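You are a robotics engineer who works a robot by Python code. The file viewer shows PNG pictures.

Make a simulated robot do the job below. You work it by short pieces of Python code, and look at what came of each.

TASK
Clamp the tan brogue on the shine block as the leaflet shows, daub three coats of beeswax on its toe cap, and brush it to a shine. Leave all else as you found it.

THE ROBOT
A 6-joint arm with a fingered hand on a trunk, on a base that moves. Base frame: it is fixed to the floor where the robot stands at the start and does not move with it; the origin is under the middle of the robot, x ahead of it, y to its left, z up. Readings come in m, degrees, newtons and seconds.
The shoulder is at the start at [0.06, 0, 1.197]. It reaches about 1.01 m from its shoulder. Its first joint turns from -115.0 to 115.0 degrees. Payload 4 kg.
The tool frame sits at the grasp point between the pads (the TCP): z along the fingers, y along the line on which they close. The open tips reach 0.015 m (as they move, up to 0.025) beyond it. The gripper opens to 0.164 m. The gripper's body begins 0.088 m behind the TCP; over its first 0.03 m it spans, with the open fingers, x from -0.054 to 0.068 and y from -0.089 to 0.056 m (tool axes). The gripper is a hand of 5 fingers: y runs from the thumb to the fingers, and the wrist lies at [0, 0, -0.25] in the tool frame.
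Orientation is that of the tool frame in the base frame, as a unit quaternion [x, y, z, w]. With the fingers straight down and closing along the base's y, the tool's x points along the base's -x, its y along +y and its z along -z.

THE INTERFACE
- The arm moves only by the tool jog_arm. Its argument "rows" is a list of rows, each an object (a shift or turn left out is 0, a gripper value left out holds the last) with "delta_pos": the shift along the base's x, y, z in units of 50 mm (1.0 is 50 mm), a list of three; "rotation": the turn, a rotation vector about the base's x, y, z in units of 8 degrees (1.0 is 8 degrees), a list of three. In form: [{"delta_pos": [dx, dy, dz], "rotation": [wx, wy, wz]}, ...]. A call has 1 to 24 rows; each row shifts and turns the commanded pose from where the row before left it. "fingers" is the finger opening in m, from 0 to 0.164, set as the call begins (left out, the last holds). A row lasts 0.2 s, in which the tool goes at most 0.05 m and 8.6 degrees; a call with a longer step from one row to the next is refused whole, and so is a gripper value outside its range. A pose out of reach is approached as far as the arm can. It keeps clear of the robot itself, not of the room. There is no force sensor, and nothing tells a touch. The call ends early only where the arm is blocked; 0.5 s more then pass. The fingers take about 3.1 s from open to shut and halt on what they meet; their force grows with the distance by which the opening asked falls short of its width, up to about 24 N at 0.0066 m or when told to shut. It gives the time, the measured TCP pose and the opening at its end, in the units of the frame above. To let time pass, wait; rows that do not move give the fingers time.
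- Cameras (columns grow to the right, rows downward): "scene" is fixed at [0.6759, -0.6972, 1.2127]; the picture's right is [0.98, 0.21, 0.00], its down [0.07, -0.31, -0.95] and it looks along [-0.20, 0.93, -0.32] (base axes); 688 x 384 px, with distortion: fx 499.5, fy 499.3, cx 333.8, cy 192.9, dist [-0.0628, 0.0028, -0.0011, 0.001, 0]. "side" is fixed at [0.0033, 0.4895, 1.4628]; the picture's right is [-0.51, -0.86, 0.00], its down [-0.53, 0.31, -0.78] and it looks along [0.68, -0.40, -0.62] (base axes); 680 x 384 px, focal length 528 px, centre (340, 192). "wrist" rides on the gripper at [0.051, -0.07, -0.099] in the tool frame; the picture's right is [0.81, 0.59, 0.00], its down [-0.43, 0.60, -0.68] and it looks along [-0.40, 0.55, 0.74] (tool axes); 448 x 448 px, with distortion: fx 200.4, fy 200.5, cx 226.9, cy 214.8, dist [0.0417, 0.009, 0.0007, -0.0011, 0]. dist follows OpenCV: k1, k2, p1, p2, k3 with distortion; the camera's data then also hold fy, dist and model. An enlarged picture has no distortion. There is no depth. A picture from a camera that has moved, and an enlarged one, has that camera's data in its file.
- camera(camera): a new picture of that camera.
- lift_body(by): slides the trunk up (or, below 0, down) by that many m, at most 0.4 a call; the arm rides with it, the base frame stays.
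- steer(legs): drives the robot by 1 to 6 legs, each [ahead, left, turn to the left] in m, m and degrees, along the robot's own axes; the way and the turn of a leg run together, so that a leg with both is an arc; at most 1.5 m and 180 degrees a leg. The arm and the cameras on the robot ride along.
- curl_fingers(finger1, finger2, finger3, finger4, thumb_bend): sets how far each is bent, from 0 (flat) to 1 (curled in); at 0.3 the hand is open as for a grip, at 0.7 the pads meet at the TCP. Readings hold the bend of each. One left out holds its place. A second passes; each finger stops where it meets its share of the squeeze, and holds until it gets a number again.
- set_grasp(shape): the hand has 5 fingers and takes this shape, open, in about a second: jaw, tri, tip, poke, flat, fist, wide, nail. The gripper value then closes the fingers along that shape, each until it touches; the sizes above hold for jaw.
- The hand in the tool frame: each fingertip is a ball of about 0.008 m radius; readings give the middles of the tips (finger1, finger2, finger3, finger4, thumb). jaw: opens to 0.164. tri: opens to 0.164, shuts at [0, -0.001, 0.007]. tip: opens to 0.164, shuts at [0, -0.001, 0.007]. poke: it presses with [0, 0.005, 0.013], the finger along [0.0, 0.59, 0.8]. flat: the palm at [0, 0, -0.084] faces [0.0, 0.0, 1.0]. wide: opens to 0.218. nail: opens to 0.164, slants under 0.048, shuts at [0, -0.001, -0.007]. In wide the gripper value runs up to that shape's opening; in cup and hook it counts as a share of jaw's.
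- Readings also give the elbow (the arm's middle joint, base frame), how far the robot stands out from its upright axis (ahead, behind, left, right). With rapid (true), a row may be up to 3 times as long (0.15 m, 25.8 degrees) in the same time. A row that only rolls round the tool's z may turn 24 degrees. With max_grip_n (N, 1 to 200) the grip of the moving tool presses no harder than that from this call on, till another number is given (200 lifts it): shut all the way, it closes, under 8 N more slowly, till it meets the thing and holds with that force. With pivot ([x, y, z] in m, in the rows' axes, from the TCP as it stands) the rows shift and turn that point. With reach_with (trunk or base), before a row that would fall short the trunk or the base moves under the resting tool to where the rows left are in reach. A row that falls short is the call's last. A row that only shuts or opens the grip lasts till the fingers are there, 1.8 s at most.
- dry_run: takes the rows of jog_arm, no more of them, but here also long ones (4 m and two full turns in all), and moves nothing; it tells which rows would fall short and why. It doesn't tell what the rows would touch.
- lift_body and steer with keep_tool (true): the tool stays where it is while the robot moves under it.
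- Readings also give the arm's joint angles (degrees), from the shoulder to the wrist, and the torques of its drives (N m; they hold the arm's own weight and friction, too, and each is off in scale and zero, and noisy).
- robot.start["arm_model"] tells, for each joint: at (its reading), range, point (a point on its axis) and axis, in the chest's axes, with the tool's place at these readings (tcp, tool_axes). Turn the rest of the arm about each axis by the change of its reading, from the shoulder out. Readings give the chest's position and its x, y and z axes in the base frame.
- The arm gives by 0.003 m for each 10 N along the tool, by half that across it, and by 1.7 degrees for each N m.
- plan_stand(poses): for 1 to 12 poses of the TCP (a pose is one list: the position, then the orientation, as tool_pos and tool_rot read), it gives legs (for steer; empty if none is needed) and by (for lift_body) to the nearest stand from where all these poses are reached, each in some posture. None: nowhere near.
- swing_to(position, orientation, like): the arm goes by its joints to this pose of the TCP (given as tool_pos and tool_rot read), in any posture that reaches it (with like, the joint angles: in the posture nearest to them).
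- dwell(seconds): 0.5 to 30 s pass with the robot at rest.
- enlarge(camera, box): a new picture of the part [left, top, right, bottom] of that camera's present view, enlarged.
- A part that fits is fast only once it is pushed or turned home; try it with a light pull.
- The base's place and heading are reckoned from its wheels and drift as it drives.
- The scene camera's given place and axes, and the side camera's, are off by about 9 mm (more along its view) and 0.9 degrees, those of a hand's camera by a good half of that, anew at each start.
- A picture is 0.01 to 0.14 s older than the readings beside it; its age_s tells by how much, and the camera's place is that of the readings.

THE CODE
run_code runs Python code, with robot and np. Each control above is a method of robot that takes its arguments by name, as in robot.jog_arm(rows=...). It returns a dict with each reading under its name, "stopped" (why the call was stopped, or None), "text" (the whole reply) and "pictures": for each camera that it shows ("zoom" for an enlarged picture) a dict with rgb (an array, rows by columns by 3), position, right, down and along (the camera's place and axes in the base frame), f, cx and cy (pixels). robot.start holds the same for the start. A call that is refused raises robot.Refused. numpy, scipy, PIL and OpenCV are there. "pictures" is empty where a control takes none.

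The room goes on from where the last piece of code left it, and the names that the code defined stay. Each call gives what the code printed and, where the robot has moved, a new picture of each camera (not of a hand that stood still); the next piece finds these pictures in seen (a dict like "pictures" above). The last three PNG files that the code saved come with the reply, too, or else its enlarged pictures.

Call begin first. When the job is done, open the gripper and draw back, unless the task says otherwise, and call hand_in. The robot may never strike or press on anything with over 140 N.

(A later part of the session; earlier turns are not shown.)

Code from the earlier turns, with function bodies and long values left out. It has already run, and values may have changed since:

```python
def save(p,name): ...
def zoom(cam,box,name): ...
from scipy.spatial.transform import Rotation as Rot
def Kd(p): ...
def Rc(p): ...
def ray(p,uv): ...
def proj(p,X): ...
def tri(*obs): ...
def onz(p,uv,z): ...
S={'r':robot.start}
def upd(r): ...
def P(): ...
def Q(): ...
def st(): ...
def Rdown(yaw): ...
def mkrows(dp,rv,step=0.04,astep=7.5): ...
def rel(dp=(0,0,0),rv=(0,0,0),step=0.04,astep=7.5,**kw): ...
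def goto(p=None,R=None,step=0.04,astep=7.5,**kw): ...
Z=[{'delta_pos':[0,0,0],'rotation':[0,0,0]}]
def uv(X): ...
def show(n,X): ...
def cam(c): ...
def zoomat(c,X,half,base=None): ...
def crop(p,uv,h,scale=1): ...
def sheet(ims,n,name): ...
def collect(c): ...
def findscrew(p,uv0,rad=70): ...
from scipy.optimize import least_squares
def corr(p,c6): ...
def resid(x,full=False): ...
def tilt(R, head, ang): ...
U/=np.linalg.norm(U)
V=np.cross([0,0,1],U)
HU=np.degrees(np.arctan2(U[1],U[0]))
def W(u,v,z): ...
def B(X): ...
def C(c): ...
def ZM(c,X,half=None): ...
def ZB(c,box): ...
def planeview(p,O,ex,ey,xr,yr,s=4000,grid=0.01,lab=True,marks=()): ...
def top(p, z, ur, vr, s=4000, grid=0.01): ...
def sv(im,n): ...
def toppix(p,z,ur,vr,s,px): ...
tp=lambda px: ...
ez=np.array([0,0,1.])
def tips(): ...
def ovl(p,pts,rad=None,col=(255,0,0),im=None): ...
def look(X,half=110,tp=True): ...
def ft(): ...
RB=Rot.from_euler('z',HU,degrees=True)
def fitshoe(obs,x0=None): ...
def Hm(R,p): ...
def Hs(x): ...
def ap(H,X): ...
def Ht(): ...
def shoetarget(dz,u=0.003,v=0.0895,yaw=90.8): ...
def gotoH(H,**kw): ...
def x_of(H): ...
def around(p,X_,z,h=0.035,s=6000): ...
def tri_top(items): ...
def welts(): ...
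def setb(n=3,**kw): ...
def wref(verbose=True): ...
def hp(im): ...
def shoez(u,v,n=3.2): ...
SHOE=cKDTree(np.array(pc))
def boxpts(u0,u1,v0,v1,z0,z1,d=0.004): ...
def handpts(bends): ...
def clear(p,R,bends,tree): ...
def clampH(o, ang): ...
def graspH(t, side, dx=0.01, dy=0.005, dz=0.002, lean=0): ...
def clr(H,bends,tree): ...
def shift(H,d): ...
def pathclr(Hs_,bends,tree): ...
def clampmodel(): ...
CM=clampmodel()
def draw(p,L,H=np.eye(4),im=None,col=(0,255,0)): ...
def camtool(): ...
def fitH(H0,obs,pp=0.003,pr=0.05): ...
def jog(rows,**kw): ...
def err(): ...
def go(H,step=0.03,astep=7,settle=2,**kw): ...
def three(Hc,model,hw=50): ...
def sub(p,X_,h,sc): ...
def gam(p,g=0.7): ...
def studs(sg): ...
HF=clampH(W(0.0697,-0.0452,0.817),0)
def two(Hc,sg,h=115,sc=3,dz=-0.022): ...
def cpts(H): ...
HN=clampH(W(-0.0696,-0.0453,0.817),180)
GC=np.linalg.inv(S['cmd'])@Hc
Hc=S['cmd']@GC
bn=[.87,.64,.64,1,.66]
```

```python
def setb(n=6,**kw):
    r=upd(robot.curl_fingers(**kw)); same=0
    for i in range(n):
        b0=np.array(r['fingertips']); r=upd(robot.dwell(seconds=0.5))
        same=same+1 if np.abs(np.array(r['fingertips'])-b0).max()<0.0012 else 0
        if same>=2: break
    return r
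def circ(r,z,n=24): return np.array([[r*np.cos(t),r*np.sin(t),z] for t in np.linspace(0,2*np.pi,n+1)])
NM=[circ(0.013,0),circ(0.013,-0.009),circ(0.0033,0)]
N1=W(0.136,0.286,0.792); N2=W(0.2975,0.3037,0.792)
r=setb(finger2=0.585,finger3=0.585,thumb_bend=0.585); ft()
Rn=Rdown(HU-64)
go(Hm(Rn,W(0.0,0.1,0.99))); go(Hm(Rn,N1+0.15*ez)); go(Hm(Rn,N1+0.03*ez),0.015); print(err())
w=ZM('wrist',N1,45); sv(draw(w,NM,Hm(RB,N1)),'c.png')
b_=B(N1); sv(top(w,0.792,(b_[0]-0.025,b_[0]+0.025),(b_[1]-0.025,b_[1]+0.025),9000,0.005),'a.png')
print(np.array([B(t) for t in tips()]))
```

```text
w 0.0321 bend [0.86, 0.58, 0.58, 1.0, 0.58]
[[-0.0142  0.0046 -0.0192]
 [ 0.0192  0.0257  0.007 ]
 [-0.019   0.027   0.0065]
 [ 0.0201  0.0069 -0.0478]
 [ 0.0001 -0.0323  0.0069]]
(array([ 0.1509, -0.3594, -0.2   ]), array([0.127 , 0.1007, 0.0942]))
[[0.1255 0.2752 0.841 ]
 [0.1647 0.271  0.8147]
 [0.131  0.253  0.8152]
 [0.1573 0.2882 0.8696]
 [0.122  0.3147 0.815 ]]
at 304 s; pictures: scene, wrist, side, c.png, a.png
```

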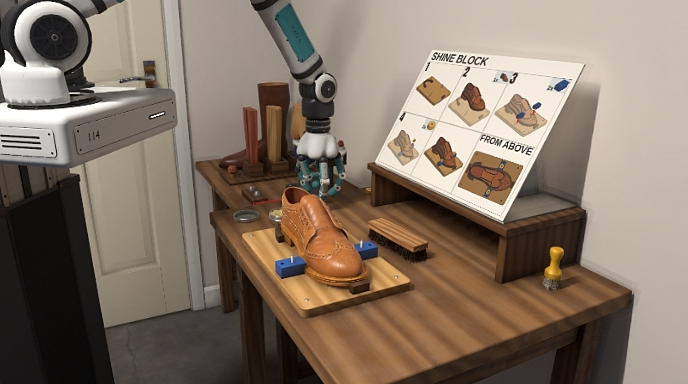

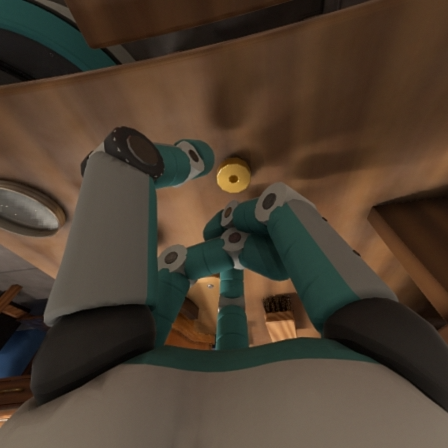

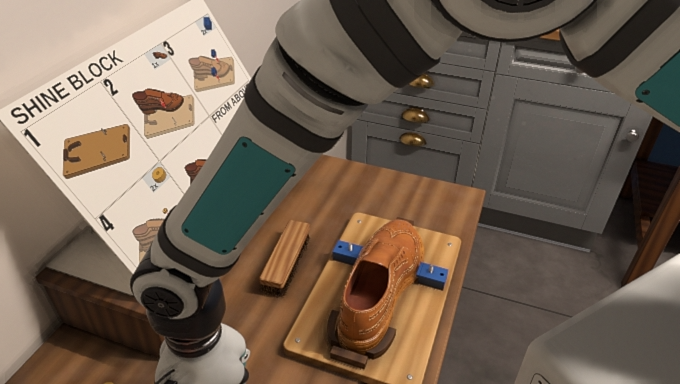

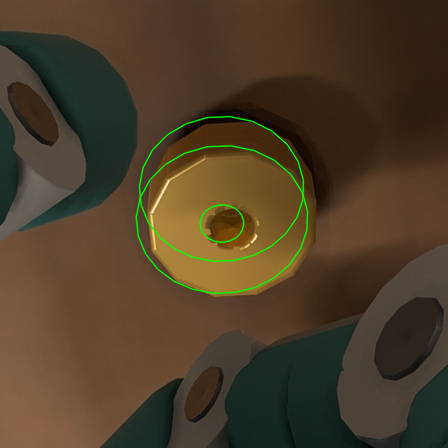

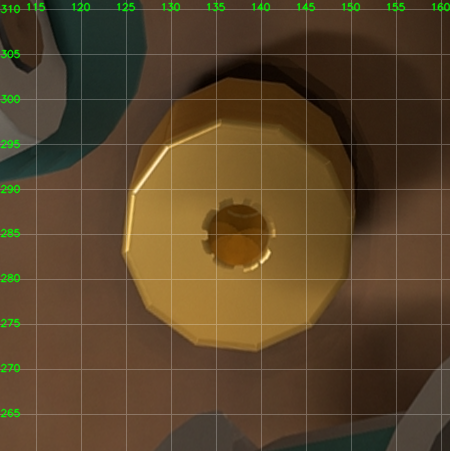

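```python
N1=W(0.137,0.285,0.792)
jog(Z,max_grip_n=10); ft()
go(Hm(Rn,N1+0.0055*ez),0.005); print(err())
r=setb(finger2=0.625,finger3=0.625,thumb_bend=0.625); ft()
r=setb(finger2=0.72,finger3=0.72,thumb_bend=0.72); ft()
w=ZM('wrist',N1,45); sv(draw(w,NM,Hm(RB,N1)),'b.png')
GN=np.linalg.inv(S['cmd'])@Hm(RB,N1)
go(shift(S['cmd'],0.015*ez),0.004); go(shift(S['cmd'],0.06*ez),0.015); ft()
Hn=S['cmd']@GN
w=ZM('wrist',Hn[:3,3],45); sv(draw(w,NM,Hn),'c.png'); a=ZM('scene',Hn[:3,3]); sv(draw(a,NM,Hn),'a.png')
```

```text
w 0.0321 bend [0.86, 0.58, 0.58, 1.0, 0.58]
[[-0.0142  0.0046 -0.0192]
 [ 0.0192  0.0257  0.007 ]
 [-0.019   0.027   0.0065]
 [ 0.0201  0.0069 -0.0478]
 [ 0.0001 -0.0323  0.0069]]
(array([ 0.2221, -0.1028, -0.5   ]), array([0.127 , 0.1007, 0.0942]))
w 0.0261 bend [0.86, 0.62, 0.62, 1.0, 0.62]
[[-0.0142  0.0046 -0.0192]
 [ 0.014   0.0197  0.0067]
 [-0.0144  0.0192  0.0063]
 [ 0.0201  0.0069 -0.0478]
 [ 0.0006 -0.0252  0.0068]]
w 0.0238 bend [0.86, 0.62, 0.63, 1.0, 0.7]
[[-0.0142  0.0046 -0.0192]
 [ 0.0113  0.0177  0.0094]
 [-0.0109  0.015   0.0104]
 [ 0.0201  0.0069 -0.0478]
 [-0.0005 -0.016   0.0096]]
w 0.0231 bend [0.86, 0.62, 0.63, 1.0, 0.7]
[[-0.0142  0.0046 -0.0192]
 [ 0.0118  0.019   0.0105]
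 [-0.011   0.0157  0.009 ]
 [ 0.0201  0.0069 -0.0478]
 [ 0.0005 -0.0156  0.0108]]
at 314 s; pictures: scene, wrist, side, b.png, c.png, a.png
```

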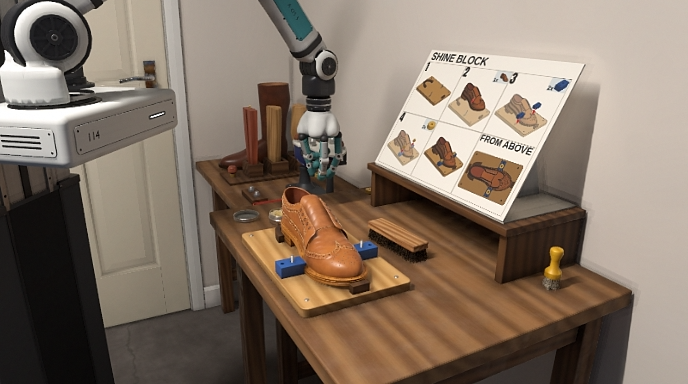

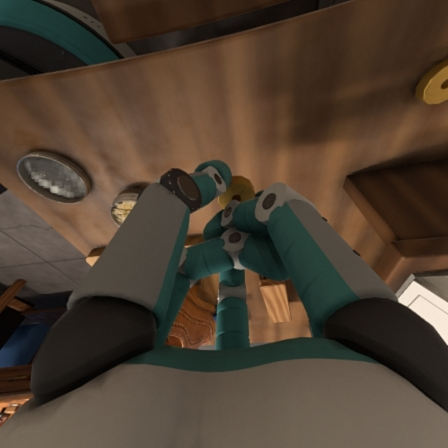

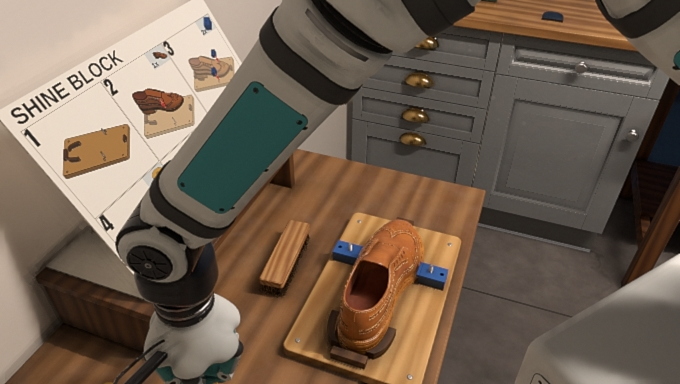

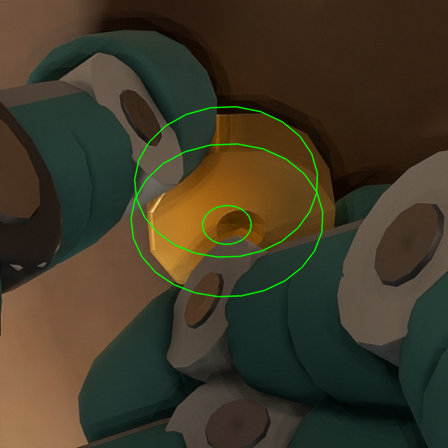

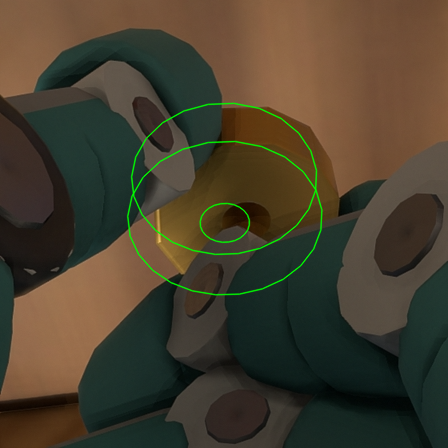

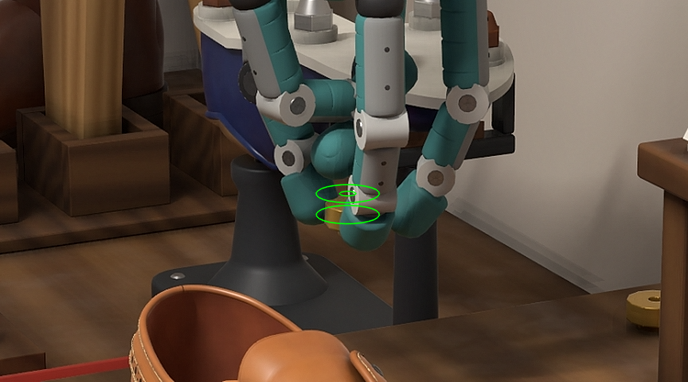

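```python
go(Hm(Rn,W(0.11,0.15,0.96)),0.025); go(Hm(Rn,W(0.10,-0.17,0.93)),0.025)
NV=[]
for yaw in (-64,-110,10):
    go(Hm(Rdown(HU+yaw),W(0.10,-0.17,0.93)),0.02,7,3)
    Hn=S['cmd']@GN
    for c_ in ('scene','side'):
        p=gam(sub(ZM(c_,Hn[:3,3]-0.008*ez),Hn[:3,3]-0.008*ez,80,2.4)); NV.append((p,S['cmd'].copy()))
ft()
sheet([p['rgb'] for p,_ in NV[0::2]]+[p['rgb'] for p,_ in NV[1::2]],3,'a.png')
```

```text
w 0.0229 bend [0.86, 0.62, 0.63, 1.0, 0.7]
[[-0.0142  0.0046 -0.0192]
 [ 0.0118  0.019   0.0105]
 [-0.011   0.0157  0.009 ]
 [ 0.0201  0.0069 -0.0478]
 [ 0.0002 -0.0156  0.0101]]
at 326 s; pictures: scene, wrist, side, a.png
```

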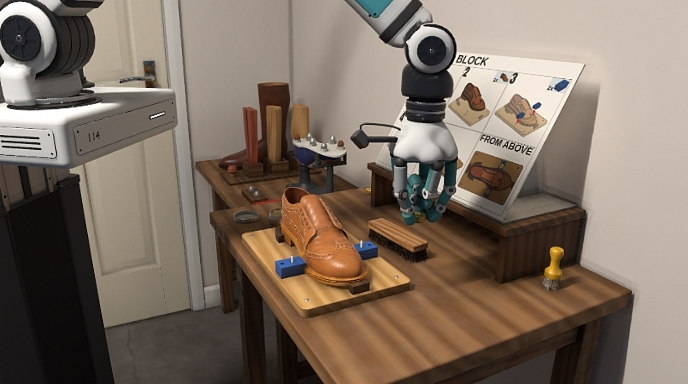

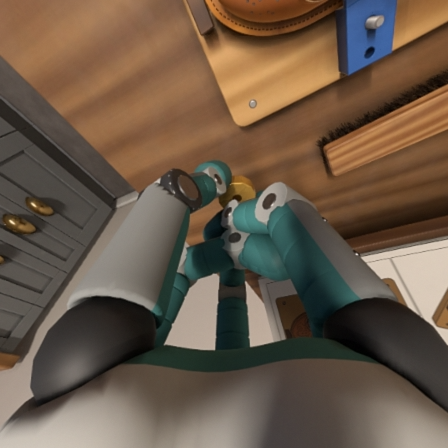

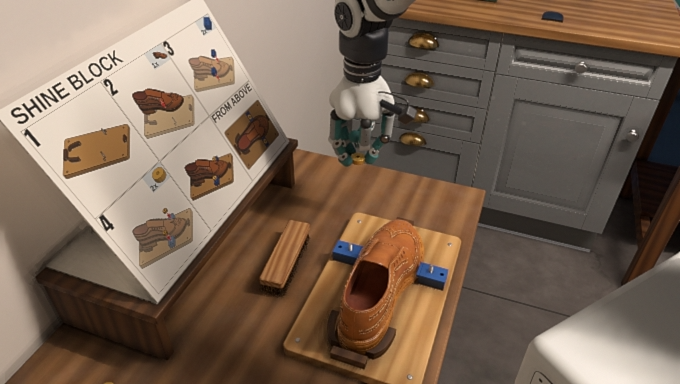

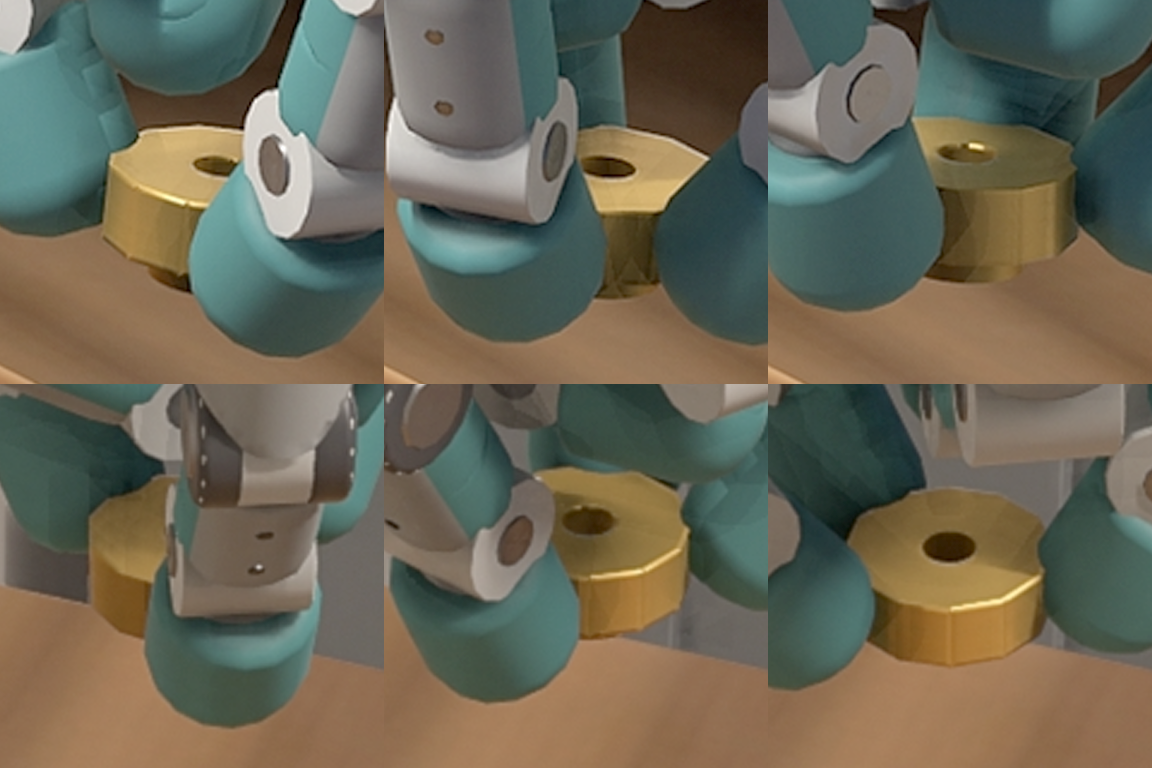

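```python
def ptcurve(q,px):
    A=q[:-1];D=q[1:]-A; t=np.clip(((px-A)*D).sum(1)/(D*D).sum(1),0,1); E=px-(A+t[:,None]*D); i=np.argmin((E*E).sum(1))
    n=np.array([-D[i,1],D[i,0]])/np.linalg.norm(D[i]); return E[i]@n
def fitnut(G0,views_,grp):
    ng=max(grp)+1
    def Gx(x): return G0@Hm(Rot.from_rotvec([x[3],x[4],0]),x[:3])
    def f(x):
        out=[]
        for (p,Hc_,o),g in zip(views_,grp):
            H=shift(Hc_@Gx(x),x[7+3*g:10+3*g]); k=((H[:3,3]-p['position'])@p['along'])/p['f']/0.0002
            if 'hole' in o: out+=list((proj(p,H[:3,3])[0]-o['hole'])*k)
            for nm,c in(('top',circ(x[5],0,72)),('bot',circ(x[5],-x[6],72))):
                q=proj(p,c@H[:3,:3].T+H[:3,3]); out+=[ptcurve(q,np.array(px,float))*k for px in o.get(nm,[])]
        return np.r_[out,x[7:]/0.0005,(x[5]-0.0127)/0.0003,(x[6]-0.009)/0.0005]
    s=least_squares(f,np.r_[np.zeros(5),0.0127,0.009,np.zeros(3*ng)],x_scale=0.001); x=s.x; G_=Gx(x)
    print('rms',s.fun.std()*0.2,'r,h',x[5:7],'nuis',x[7:].round(4)); print('in tool',G_[:3,3],'axis',G_[:3,2],'tilt',np.degrees(np.arccos(-G_[2,2])))
    return G_
def off(o,dx,dy): return {k:(np.array(v,float)-[dx,dy]) for k,v in o.items()}
vs=[(NV[0][0],NV[0][1],off(dict(hole=(219,165),top=[(108,157),(141,131),(188,126),(240,130),(137,190),(187,203)],bot=[(103,237),(132,265),(183,277)]),0,0)),
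(NV[2][0],NV[2][1],off(dict(hole=(607,166),top=[(620,126),(670,138),(708,157),(612,214),(662,211)],bot=[(612,290)]),384,0)),
(NV[4][0],NV[4][1],off(dict(hole=(967,152),top=[(930,118),(1000,120),(1045,131),(1072,148),(1055,184),(1005,191),(945,187)],bot=[(1075,237),(1055,257),(1000,266),(945,264)]),768,0)),
(NV[3][0],NV[3][1],off(dict(hole=(588,521),top=[(565,467),(620,469),(665,484),(685,525),(680,552),(643,569),(590,577)],bot=[(683,607),(640,629),(590,636)]),384,384)),
(NV[5][0],NV[5][1],off(dict(hole=(949,546),top=[(950,488),(995,494),(1030,513),(1043,570),(1030,590),(998,604),(948,610),(900,603),(868,582),(850,540),(870,507)],bot=[(1030,645),(995,659),(948,665),(900,657)]),768,384))]
GN=fitnut(shift(GN,np.array([0,0.002,0.002])),vs,[0,1,2,1,2])
sheet([draw(p,NM,H@GN) for p,H in NV[0::2]+NV[1::2]],3,'a.png')
```

```text
rms 0.24201069601084801 r,h [0.0127 0.009 ] nuis [-0.0003 -0.0003 -0.0007  0.0016 -0.0014  0.0006 -0.0006 -0.0017  0.0001]
in tool [0.001  0.0031 0.0093] axis [ 0.0205  0.0252 -0.9995] tilt 1.861945555783341
at 326 s; pictures: a.png
```

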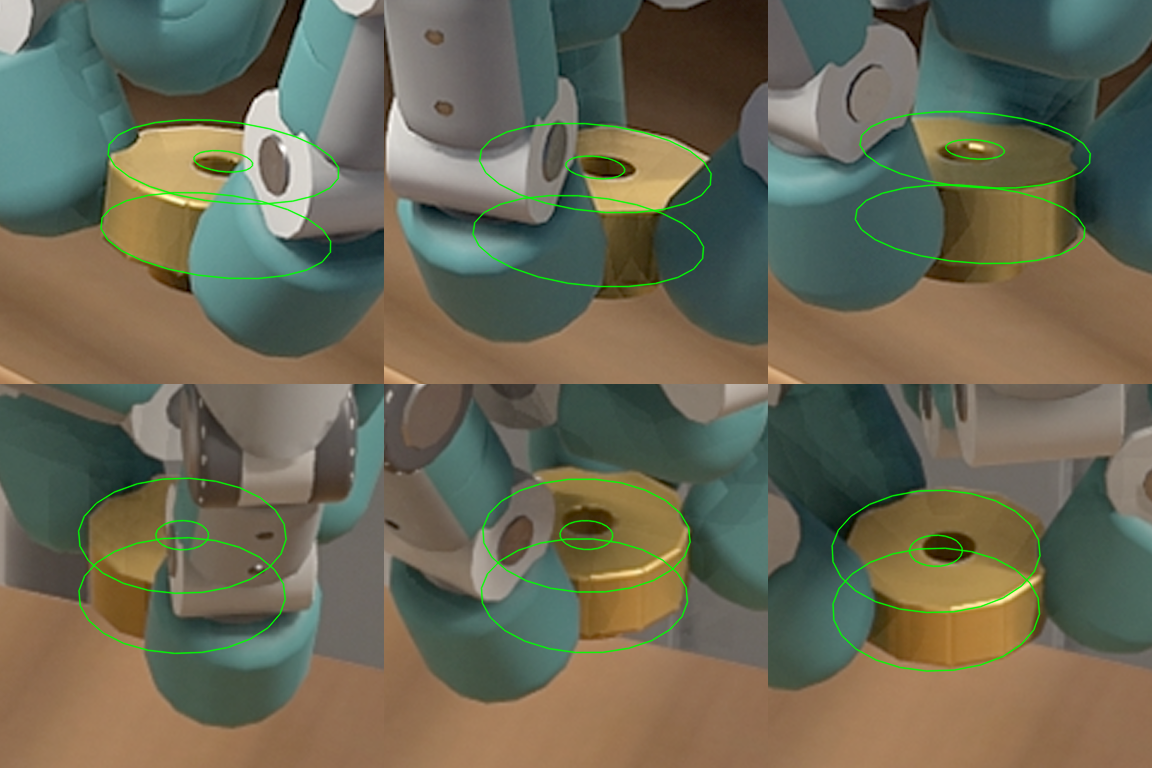

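```python
SF=W(0.0697,-0.0452,0); SN=W(-0.070,-0.0453,0)
def nutpose(Sx,ztop,yaw,GN):
    R=Rdown(HU+yaw); ax=R.apply(GN[:3,2]); c=np.cross(ax,ez)
    R=Rot.from_rotvec(c/max(np.linalg.norm(c),1e-9)*np.arcsin(min(1,np.linalg.norm(c))))*R
    return Hm(R,Sx+ztop*ez-R.apply(GN[:3,3]))
for yaw in range(-120,-30,10): print(yaw,clr(nutpose(SF,0.843,yaw,GN),bn,SHOE)[:7])
go(nutpose(SF,0.92,-85,GN),0.02); go(nutpose(SF,0.86,-85,GN),0.012); go(nutpose(SF,0.8475,-85,GN),0.003,7,3); print(err())
def nutlook(Sx,ztop,name='a.png',h=80,sc=3.2,model=True):
    X_=Sx+(ztop-0.012)*ez; ps=[gam(sub(ZM(c_,X_),X_,h,sc)) for c_ in('scene','side')]
    L=[circ(0.0127,0)+Sx+ztop*ez,np.array([Sx+0.817*ez,Sx+(ztop+0.002)*ez])]
    sheet([draw(p,L) if model else p['rgb'] for p in ps],2,name); return ps
ps=nutlook(SF,0.8475)
```

```text
-120 [ 15.  21.  -3.  12.  24.  50. 100.]
-110 [15. 23. -0. 10. 21. 49. 94.]
-100 [15. 26.  3.  9. 18. 49. 87.]
-90 [15. 28.  5. 10. 14. 49. 81.]
-80 [16. 30.  8. 12. 11. 49. 74.]
-70 [17. 31. 11. 15.  5. 50. 68.]
-60 [19. 32. 14. 17. -0. 49. 57.]
-50 [21. 33. 17. 20. -5. 50. 47.]
-40 [22. 33. 20. 23. -8. 50. 39.]
(array([-0.0124, -0.6409, -1.5652]), array([ 0.0004, -0.3328, -0.1023]))
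at 333 s; pictures: scene, wrist, side, a.png
```

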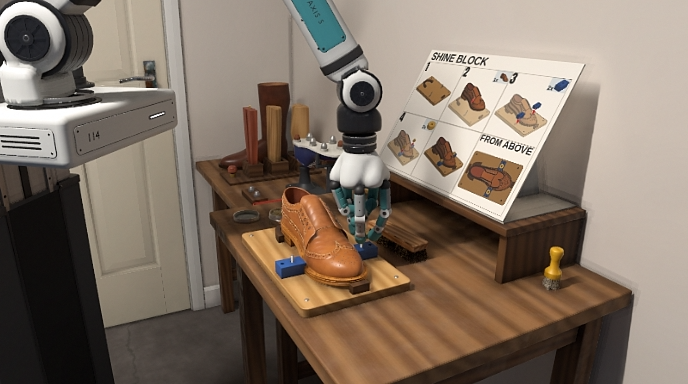

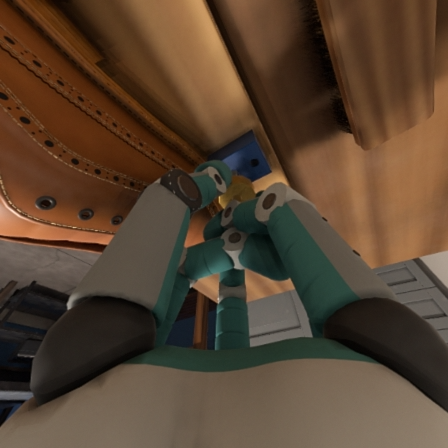

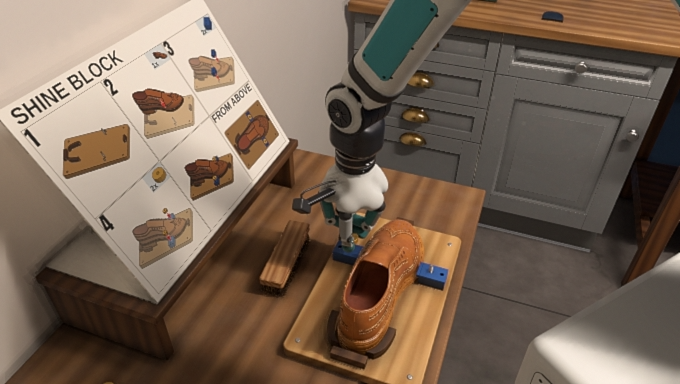

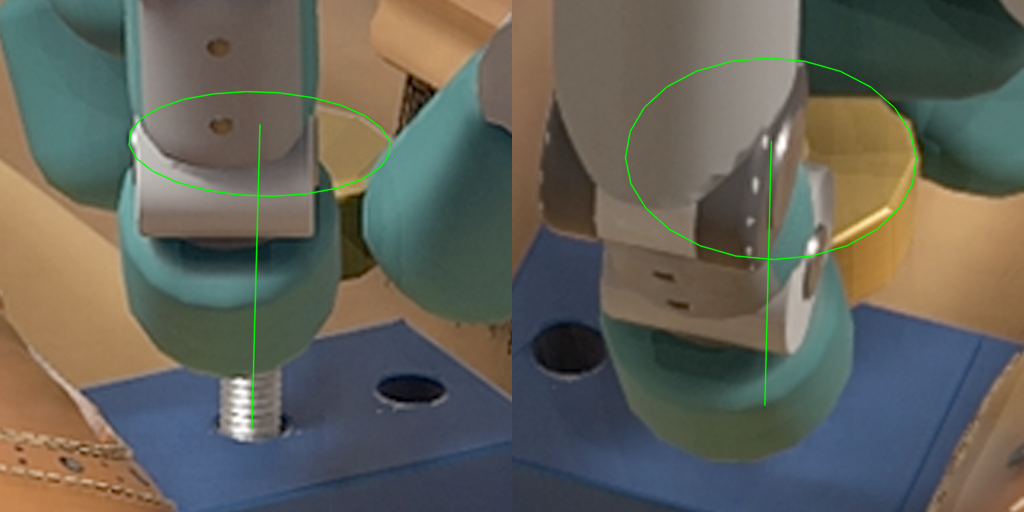

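```python
go(nutpose(SF,0.8475,-58,GN),0.003,5,3); print(err())
ps=nutlook(SF,0.8475)
w=ZM('wrist',SF+0.84*ez,45); sv(draw(gam(w),NM,Hm(RB,SF+0.8475*ez),im=draw(gam(w),CM,HF,col=(255,0,0))),'c.png')
```

```text
(array([-0.7895, -0.3901, -1.5652]), array([ 0.3858,  0.0509, -0.2082]))
at 335 s; pictures: scene, wrist, side, a.png, c.png
```

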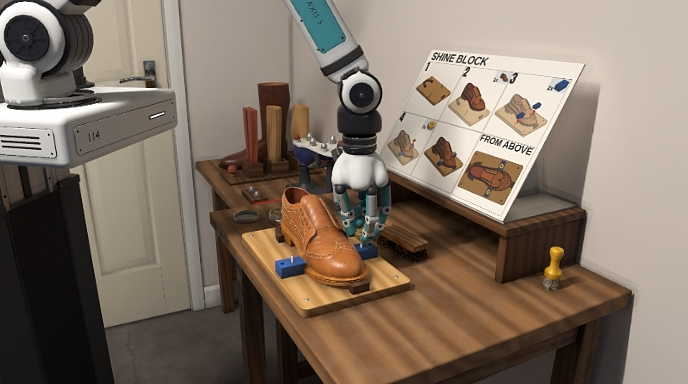

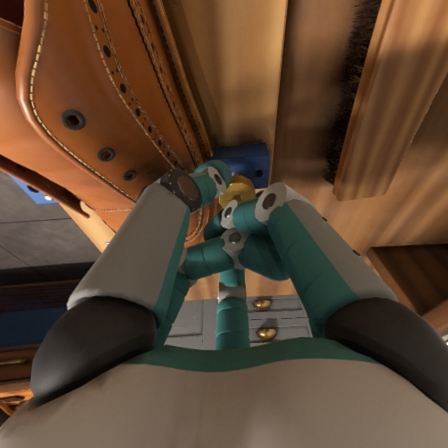

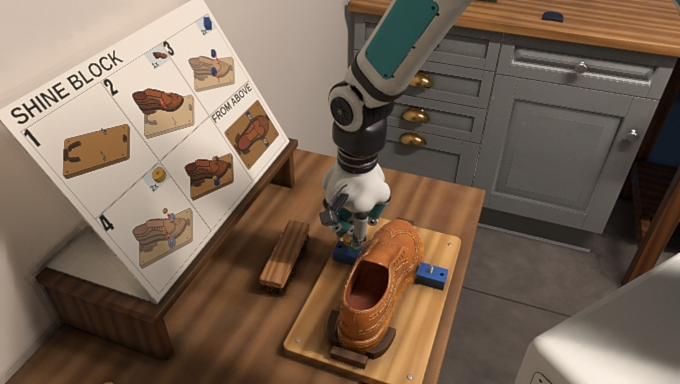

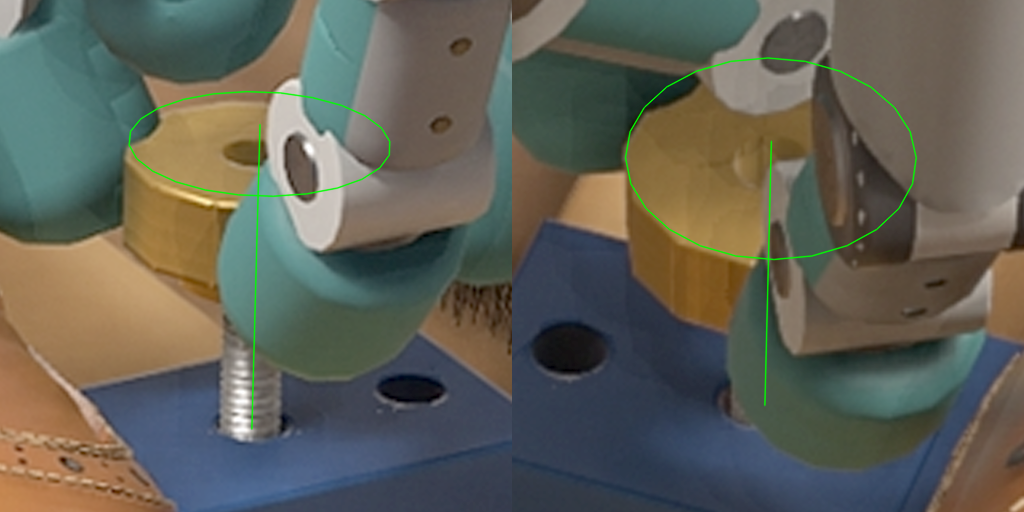

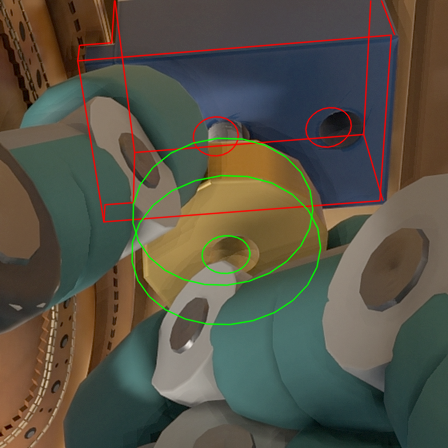

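```python
print(S['r']['joint torques'])
go(shift(S['cmd'],0.0002*U-0.0055*ez),0.0007,5,3); print(err()); ft(); print(S['r']['joint torques'])
ps=nutlook(SF,0.8412)
```

```text
[0.24, -22.01, 0.69, -6.66, -0.12, -0.04, -0.03]
(array([ 0.4318, -0.3868, -0.3652]), array([ 0.3858,  0.0509, -0.2082]))
w 0.0229 bend [0.86, 0.62, 0.63, 1.0, 0.7]
[[-0.0142  0.0046 -0.0192]
 [ 0.0118  0.019   0.0105]
 [-0.011   0.0157  0.009 ]
 [ 0.0201  0.0069 -0.0478]
 [ 0.0002 -0.0156  0.0101]]
[-0.17, -21.9, 0.84, -6.19, -0.01, 0.11, -0.02]
at 337 s; pictures: scene, wrist, side, a.png
```

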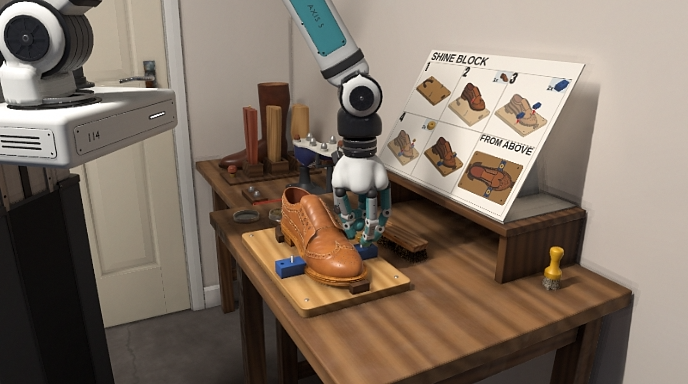

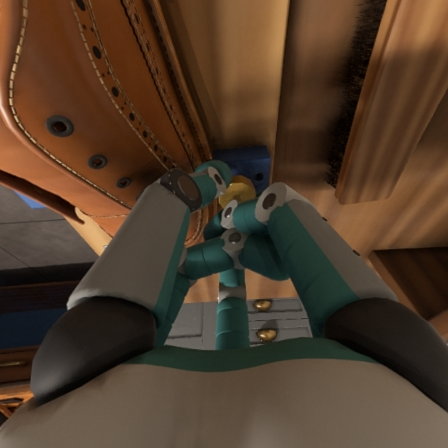

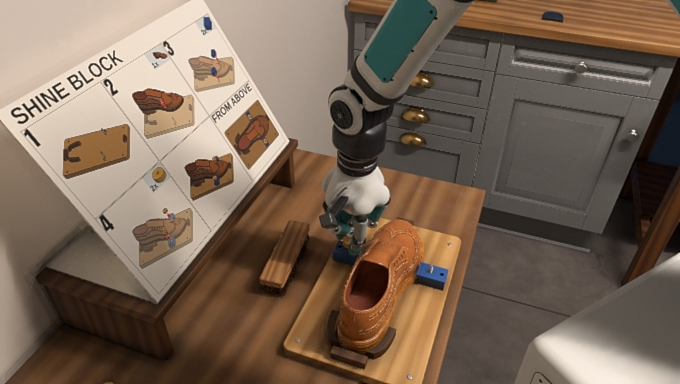

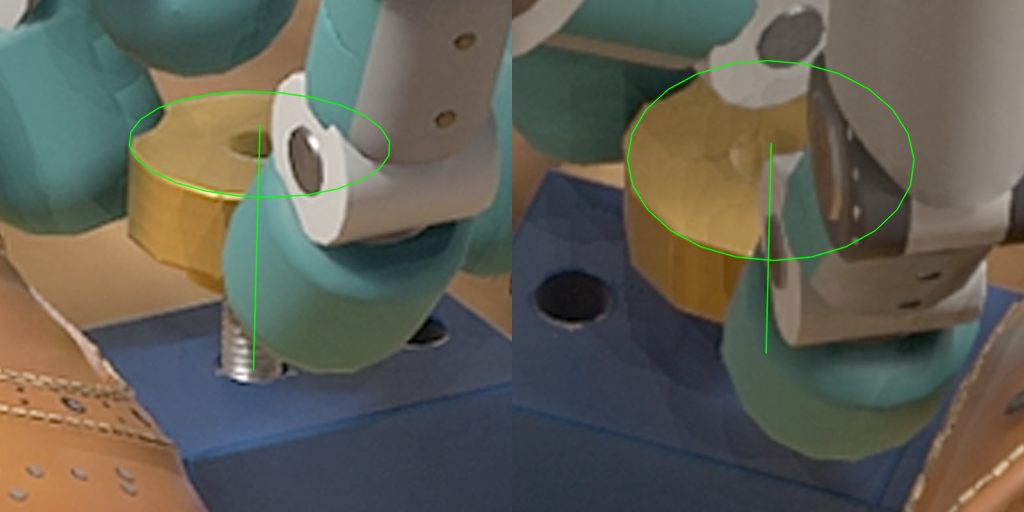

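```python
go(shift(S['cmd'],-0.003*ez),0.0007,5,3); print(err()); ft(); print(S['r']['joint torques'])
ps=nutlook(SF,0.8382)
```

```text
(array([-0.4411, -0.1918,  0.0348]), array([ 0.3858,  0.0509, -0.2082]))
w 0.0228 bend [0.86, 0.62, 0.63, 1.0, 0.7]
[[-0.0142  0.0046 -0.0192]
 [ 0.0118  0.019   0.0105]
 [-0.011   0.0157  0.009 ]
 [ 0.0201  0.0069 -0.0478]
 [ 0.0002 -0.0156  0.0101]]
[0.02, -22.27, 1.18, -6.65, -0.08, -0.06, -0.11]
at 339 s; pictures: scene, wrist, side, a.png
```

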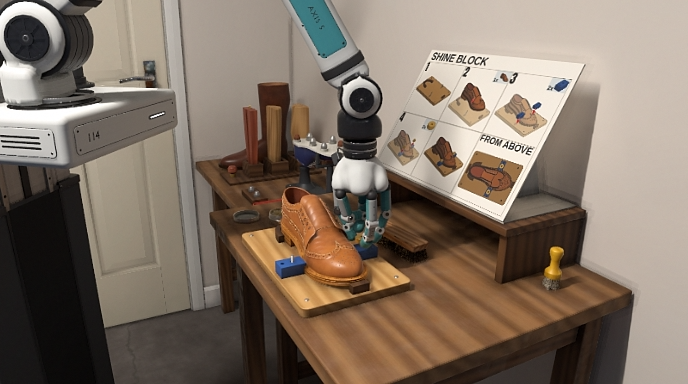

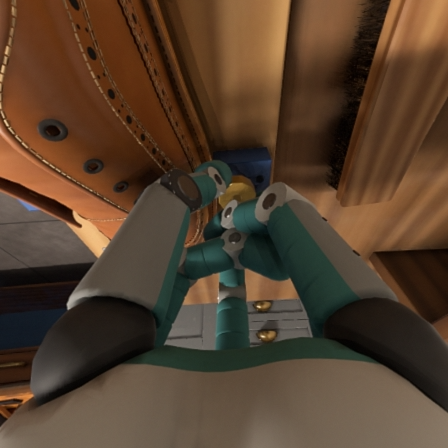

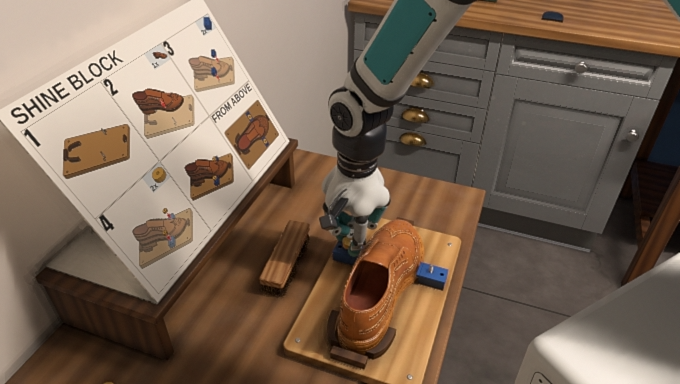

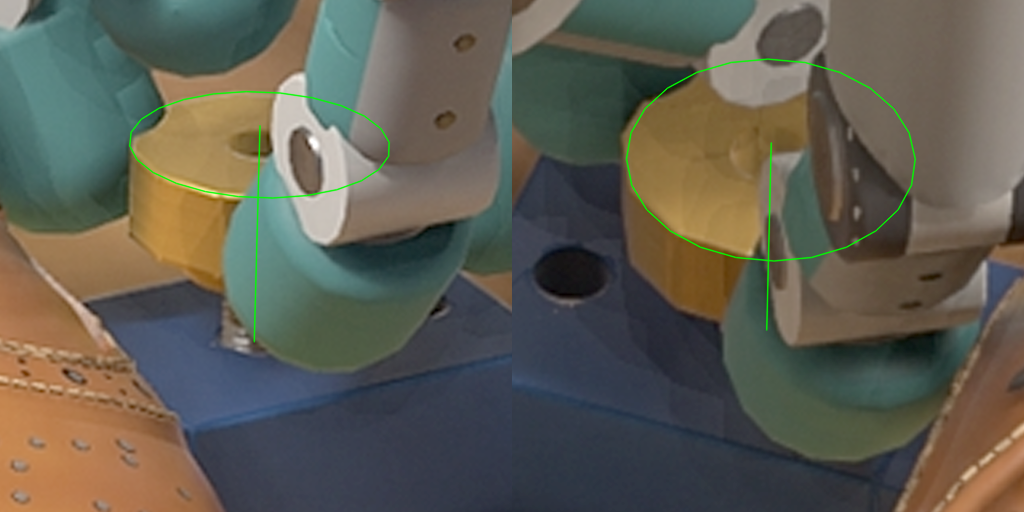

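```python
def turn(Sx,deg,dz=0,astep=4,step=0.0007,settle=2):
    # rotate commanded pose about the vertical axis through Sx (deg>0 = counter-clockwise from above)
    n=int(max(1,np.ceil(abs(deg)/astep),np.ceil(abs(dz)/step))); H=S['cmd']; rows=[]
    for i in range(n):
        R=Rot.from_euler('z',deg/n,degrees=True); c=np.array([Sx[0],Sx[1],H[2,3]])
        p=c+R.apply(H[:3,3]-c)+ez*dz/n
        rows.append({'delta_pos':list(map(float,(p-H[:3,3])/0.05)),'rotation':[0,0,float(deg/n/8)]})
        H=Hm(R*Rot.from_matrix(H[:3,:3]),p)
    return jog(rows+Z*settle)
turn(SF,-8,-0.003); print(err()); ft(); print(S['r']['joint torques'])
ps=nutlook(SF,0.8352)
```

```text
(array([-0.1473,  0.3858, -0.7652]), array([0.1774, 0.1308, 0.0307]))
w 0.023 bend [0.86, 0.62, 0.63, 1.0, 0.7]
[[-0.0142  0.0046 -0.0192]
 [ 0.0118  0.019   0.0105]
 [-0.011   0.0157  0.009 ]
 [ 0.0201  0.0069 -0.0478]
 [ 0.0002 -0.0156  0.0101]]
[0.28, -22.05, 0.29, -6.39, -0.06, -0.05, -0.1]
at 340 s; pictures: scene, wrist, side, a.png
```

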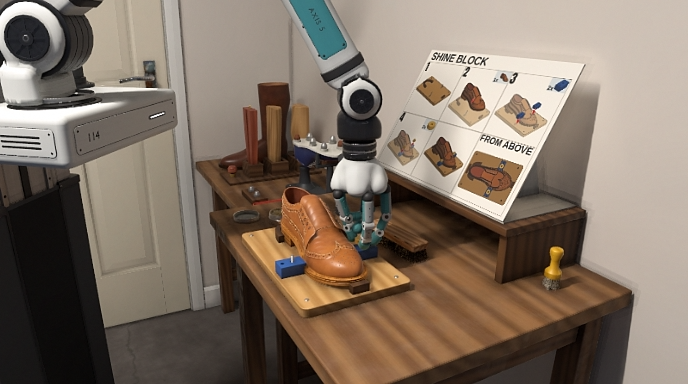

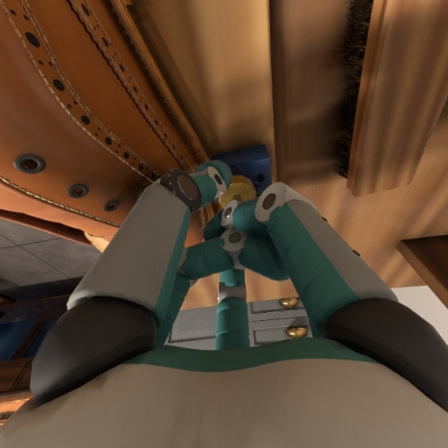

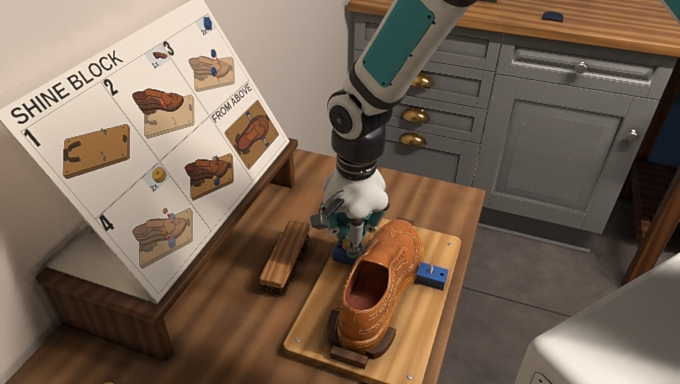

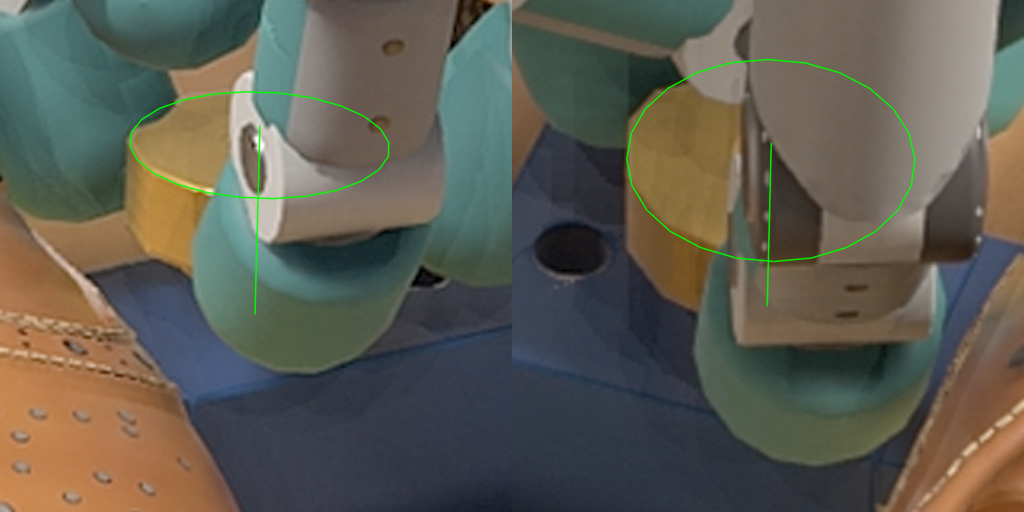

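```python
turn(SF,0,-0.0025); print(err()); ft(); print(S['r']['joint torques'])
ps=nutlook(SF,0.8327,'a.png')
turn(SF,0,-0.0025); print(err()); ft(); print(S['r']['joint torques'])
ps=nutlook(SF,0.8302,'b.png')
```

```text
(array([-1.9098, -1.1451, -0.4652]), array([0.1749, 0.1314, 0.1883]))
w 0.023 bend [0.86, 0.62, 0.63, 1.0, 0.7]
[[-0.0142  0.0046 -0.0192]
 [ 0.0118  0.019   0.0105]
 [-0.011   0.0157  0.009 ]
 [ 0.0201  0.0069 -0.0478]
 [ 0.0003 -0.0151  0.0106]]
[1.05, -21.13, 0.33, -6.12, -0.18, -0.17, -0.11]
(array([-0.6004, -1.4376,  1.2348]), array([0.1598, 0.0178, 0.1889]))
w 0.023 bend [0.86, 0.62, 0.63, 1.0, 0.7]
[[-0.0142  0.0046 -0.0192]
 [ 0.0122  0.0178  0.011 ]
 [-0.011   0.0157  0.009 ]
 [ 0.0201  0.0069 -0.0478]
 [ 0.0003 -0.0151  0.0106]]
[0.47, -18.59, 0.67, -6.02, -0.13, -0.26, -0.07]
at 343 s; pictures: scene, wrist, side, a.png, b.png
```

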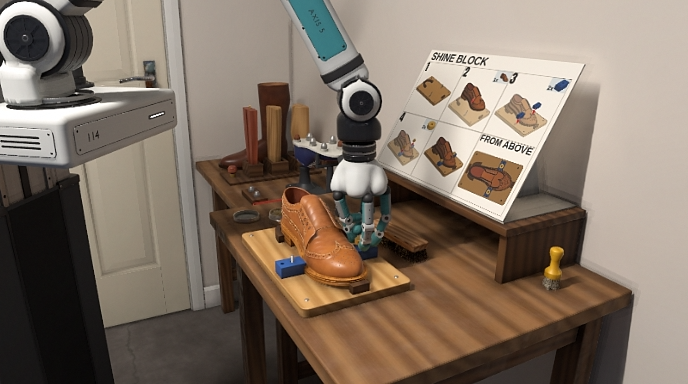

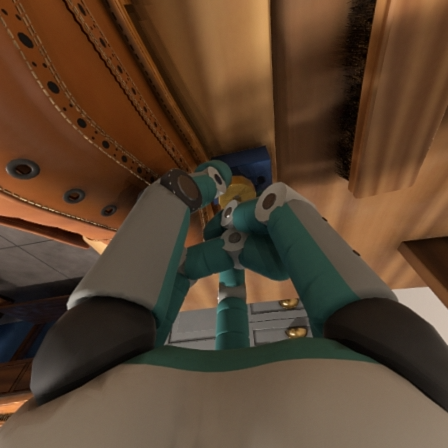

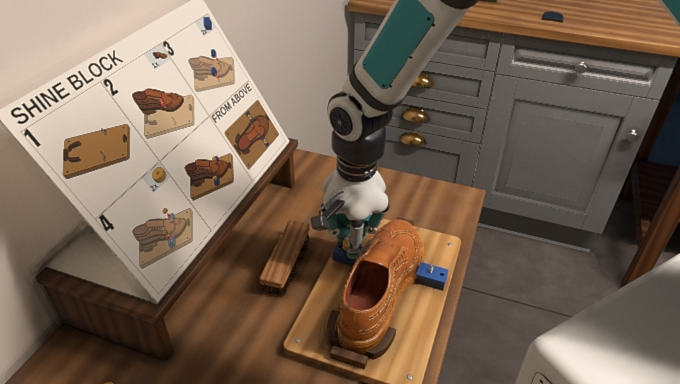

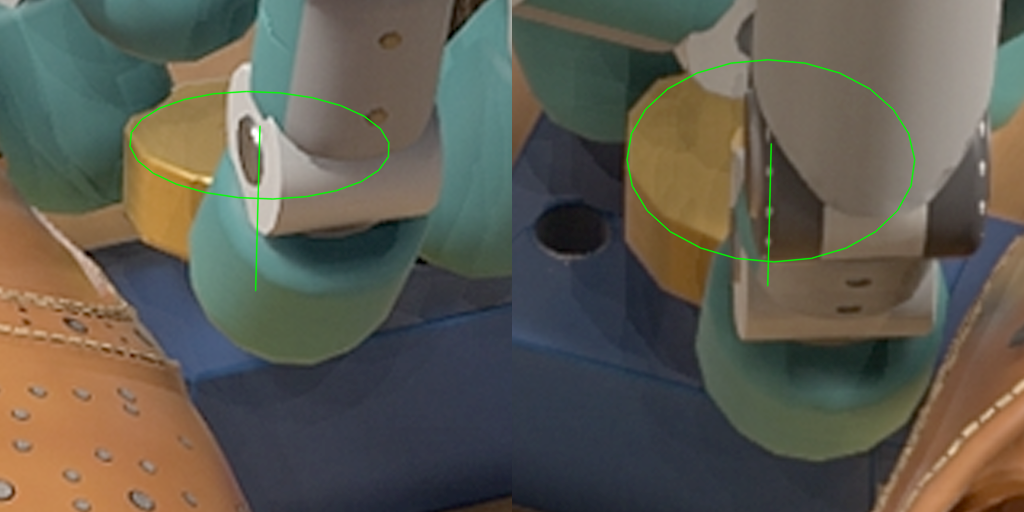

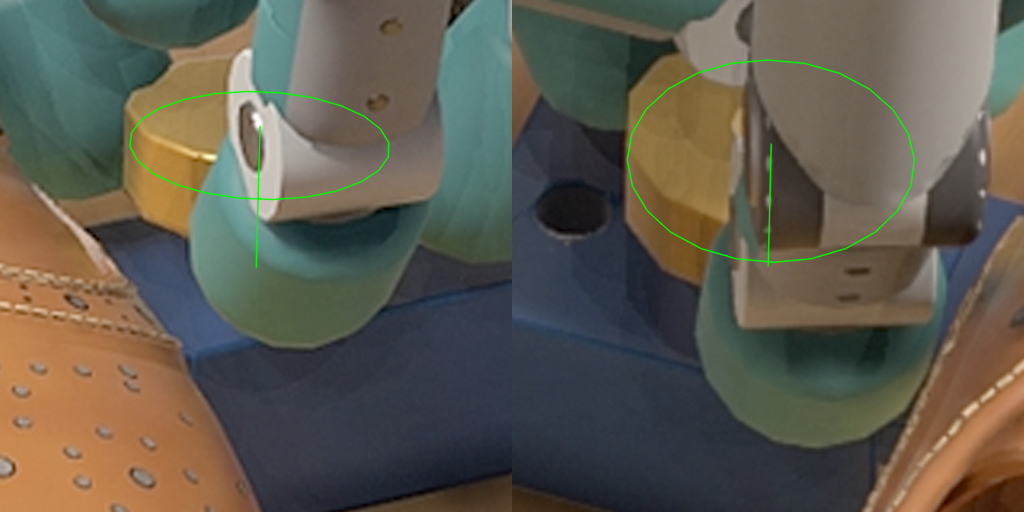

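```python
turn(SF,0,0.0012)
w0=ZM('wrist',SF+0.834*ez,40)
turn(SF,-28,0,astep=3); print(err()); ft(); print(S['r']['joint torques'])
ps=nutlook(SF,0.834,'a.png')
w1=ZM('wrist',SF+0.834*ez,40); sheet([gam(w0)['rgb'],gam(w1)['rgb']],2,'b.png')
```

```text
(array([-2.1644, -1.5818,  1.4348]), array([0.162 , 0.1327, 0.3725]))
w 0.0231 bend [0.86, 0.62, 0.63, 1.0, 0.7]
[[-0.0142  0.0046 -0.0192]
 [ 0.0127  0.0181  0.0108]
 [-0.011   0.0157  0.009 ]
 [ 0.0201  0.0069 -0.0478]
 [ 0.0003 -0.0151  0.0106]]
[0.91, -20.82, 0.34, -6.25, -0.32, -0.76, -0.05]
at 346 s; pictures: scene, wrist, side, a.png, b.png
```

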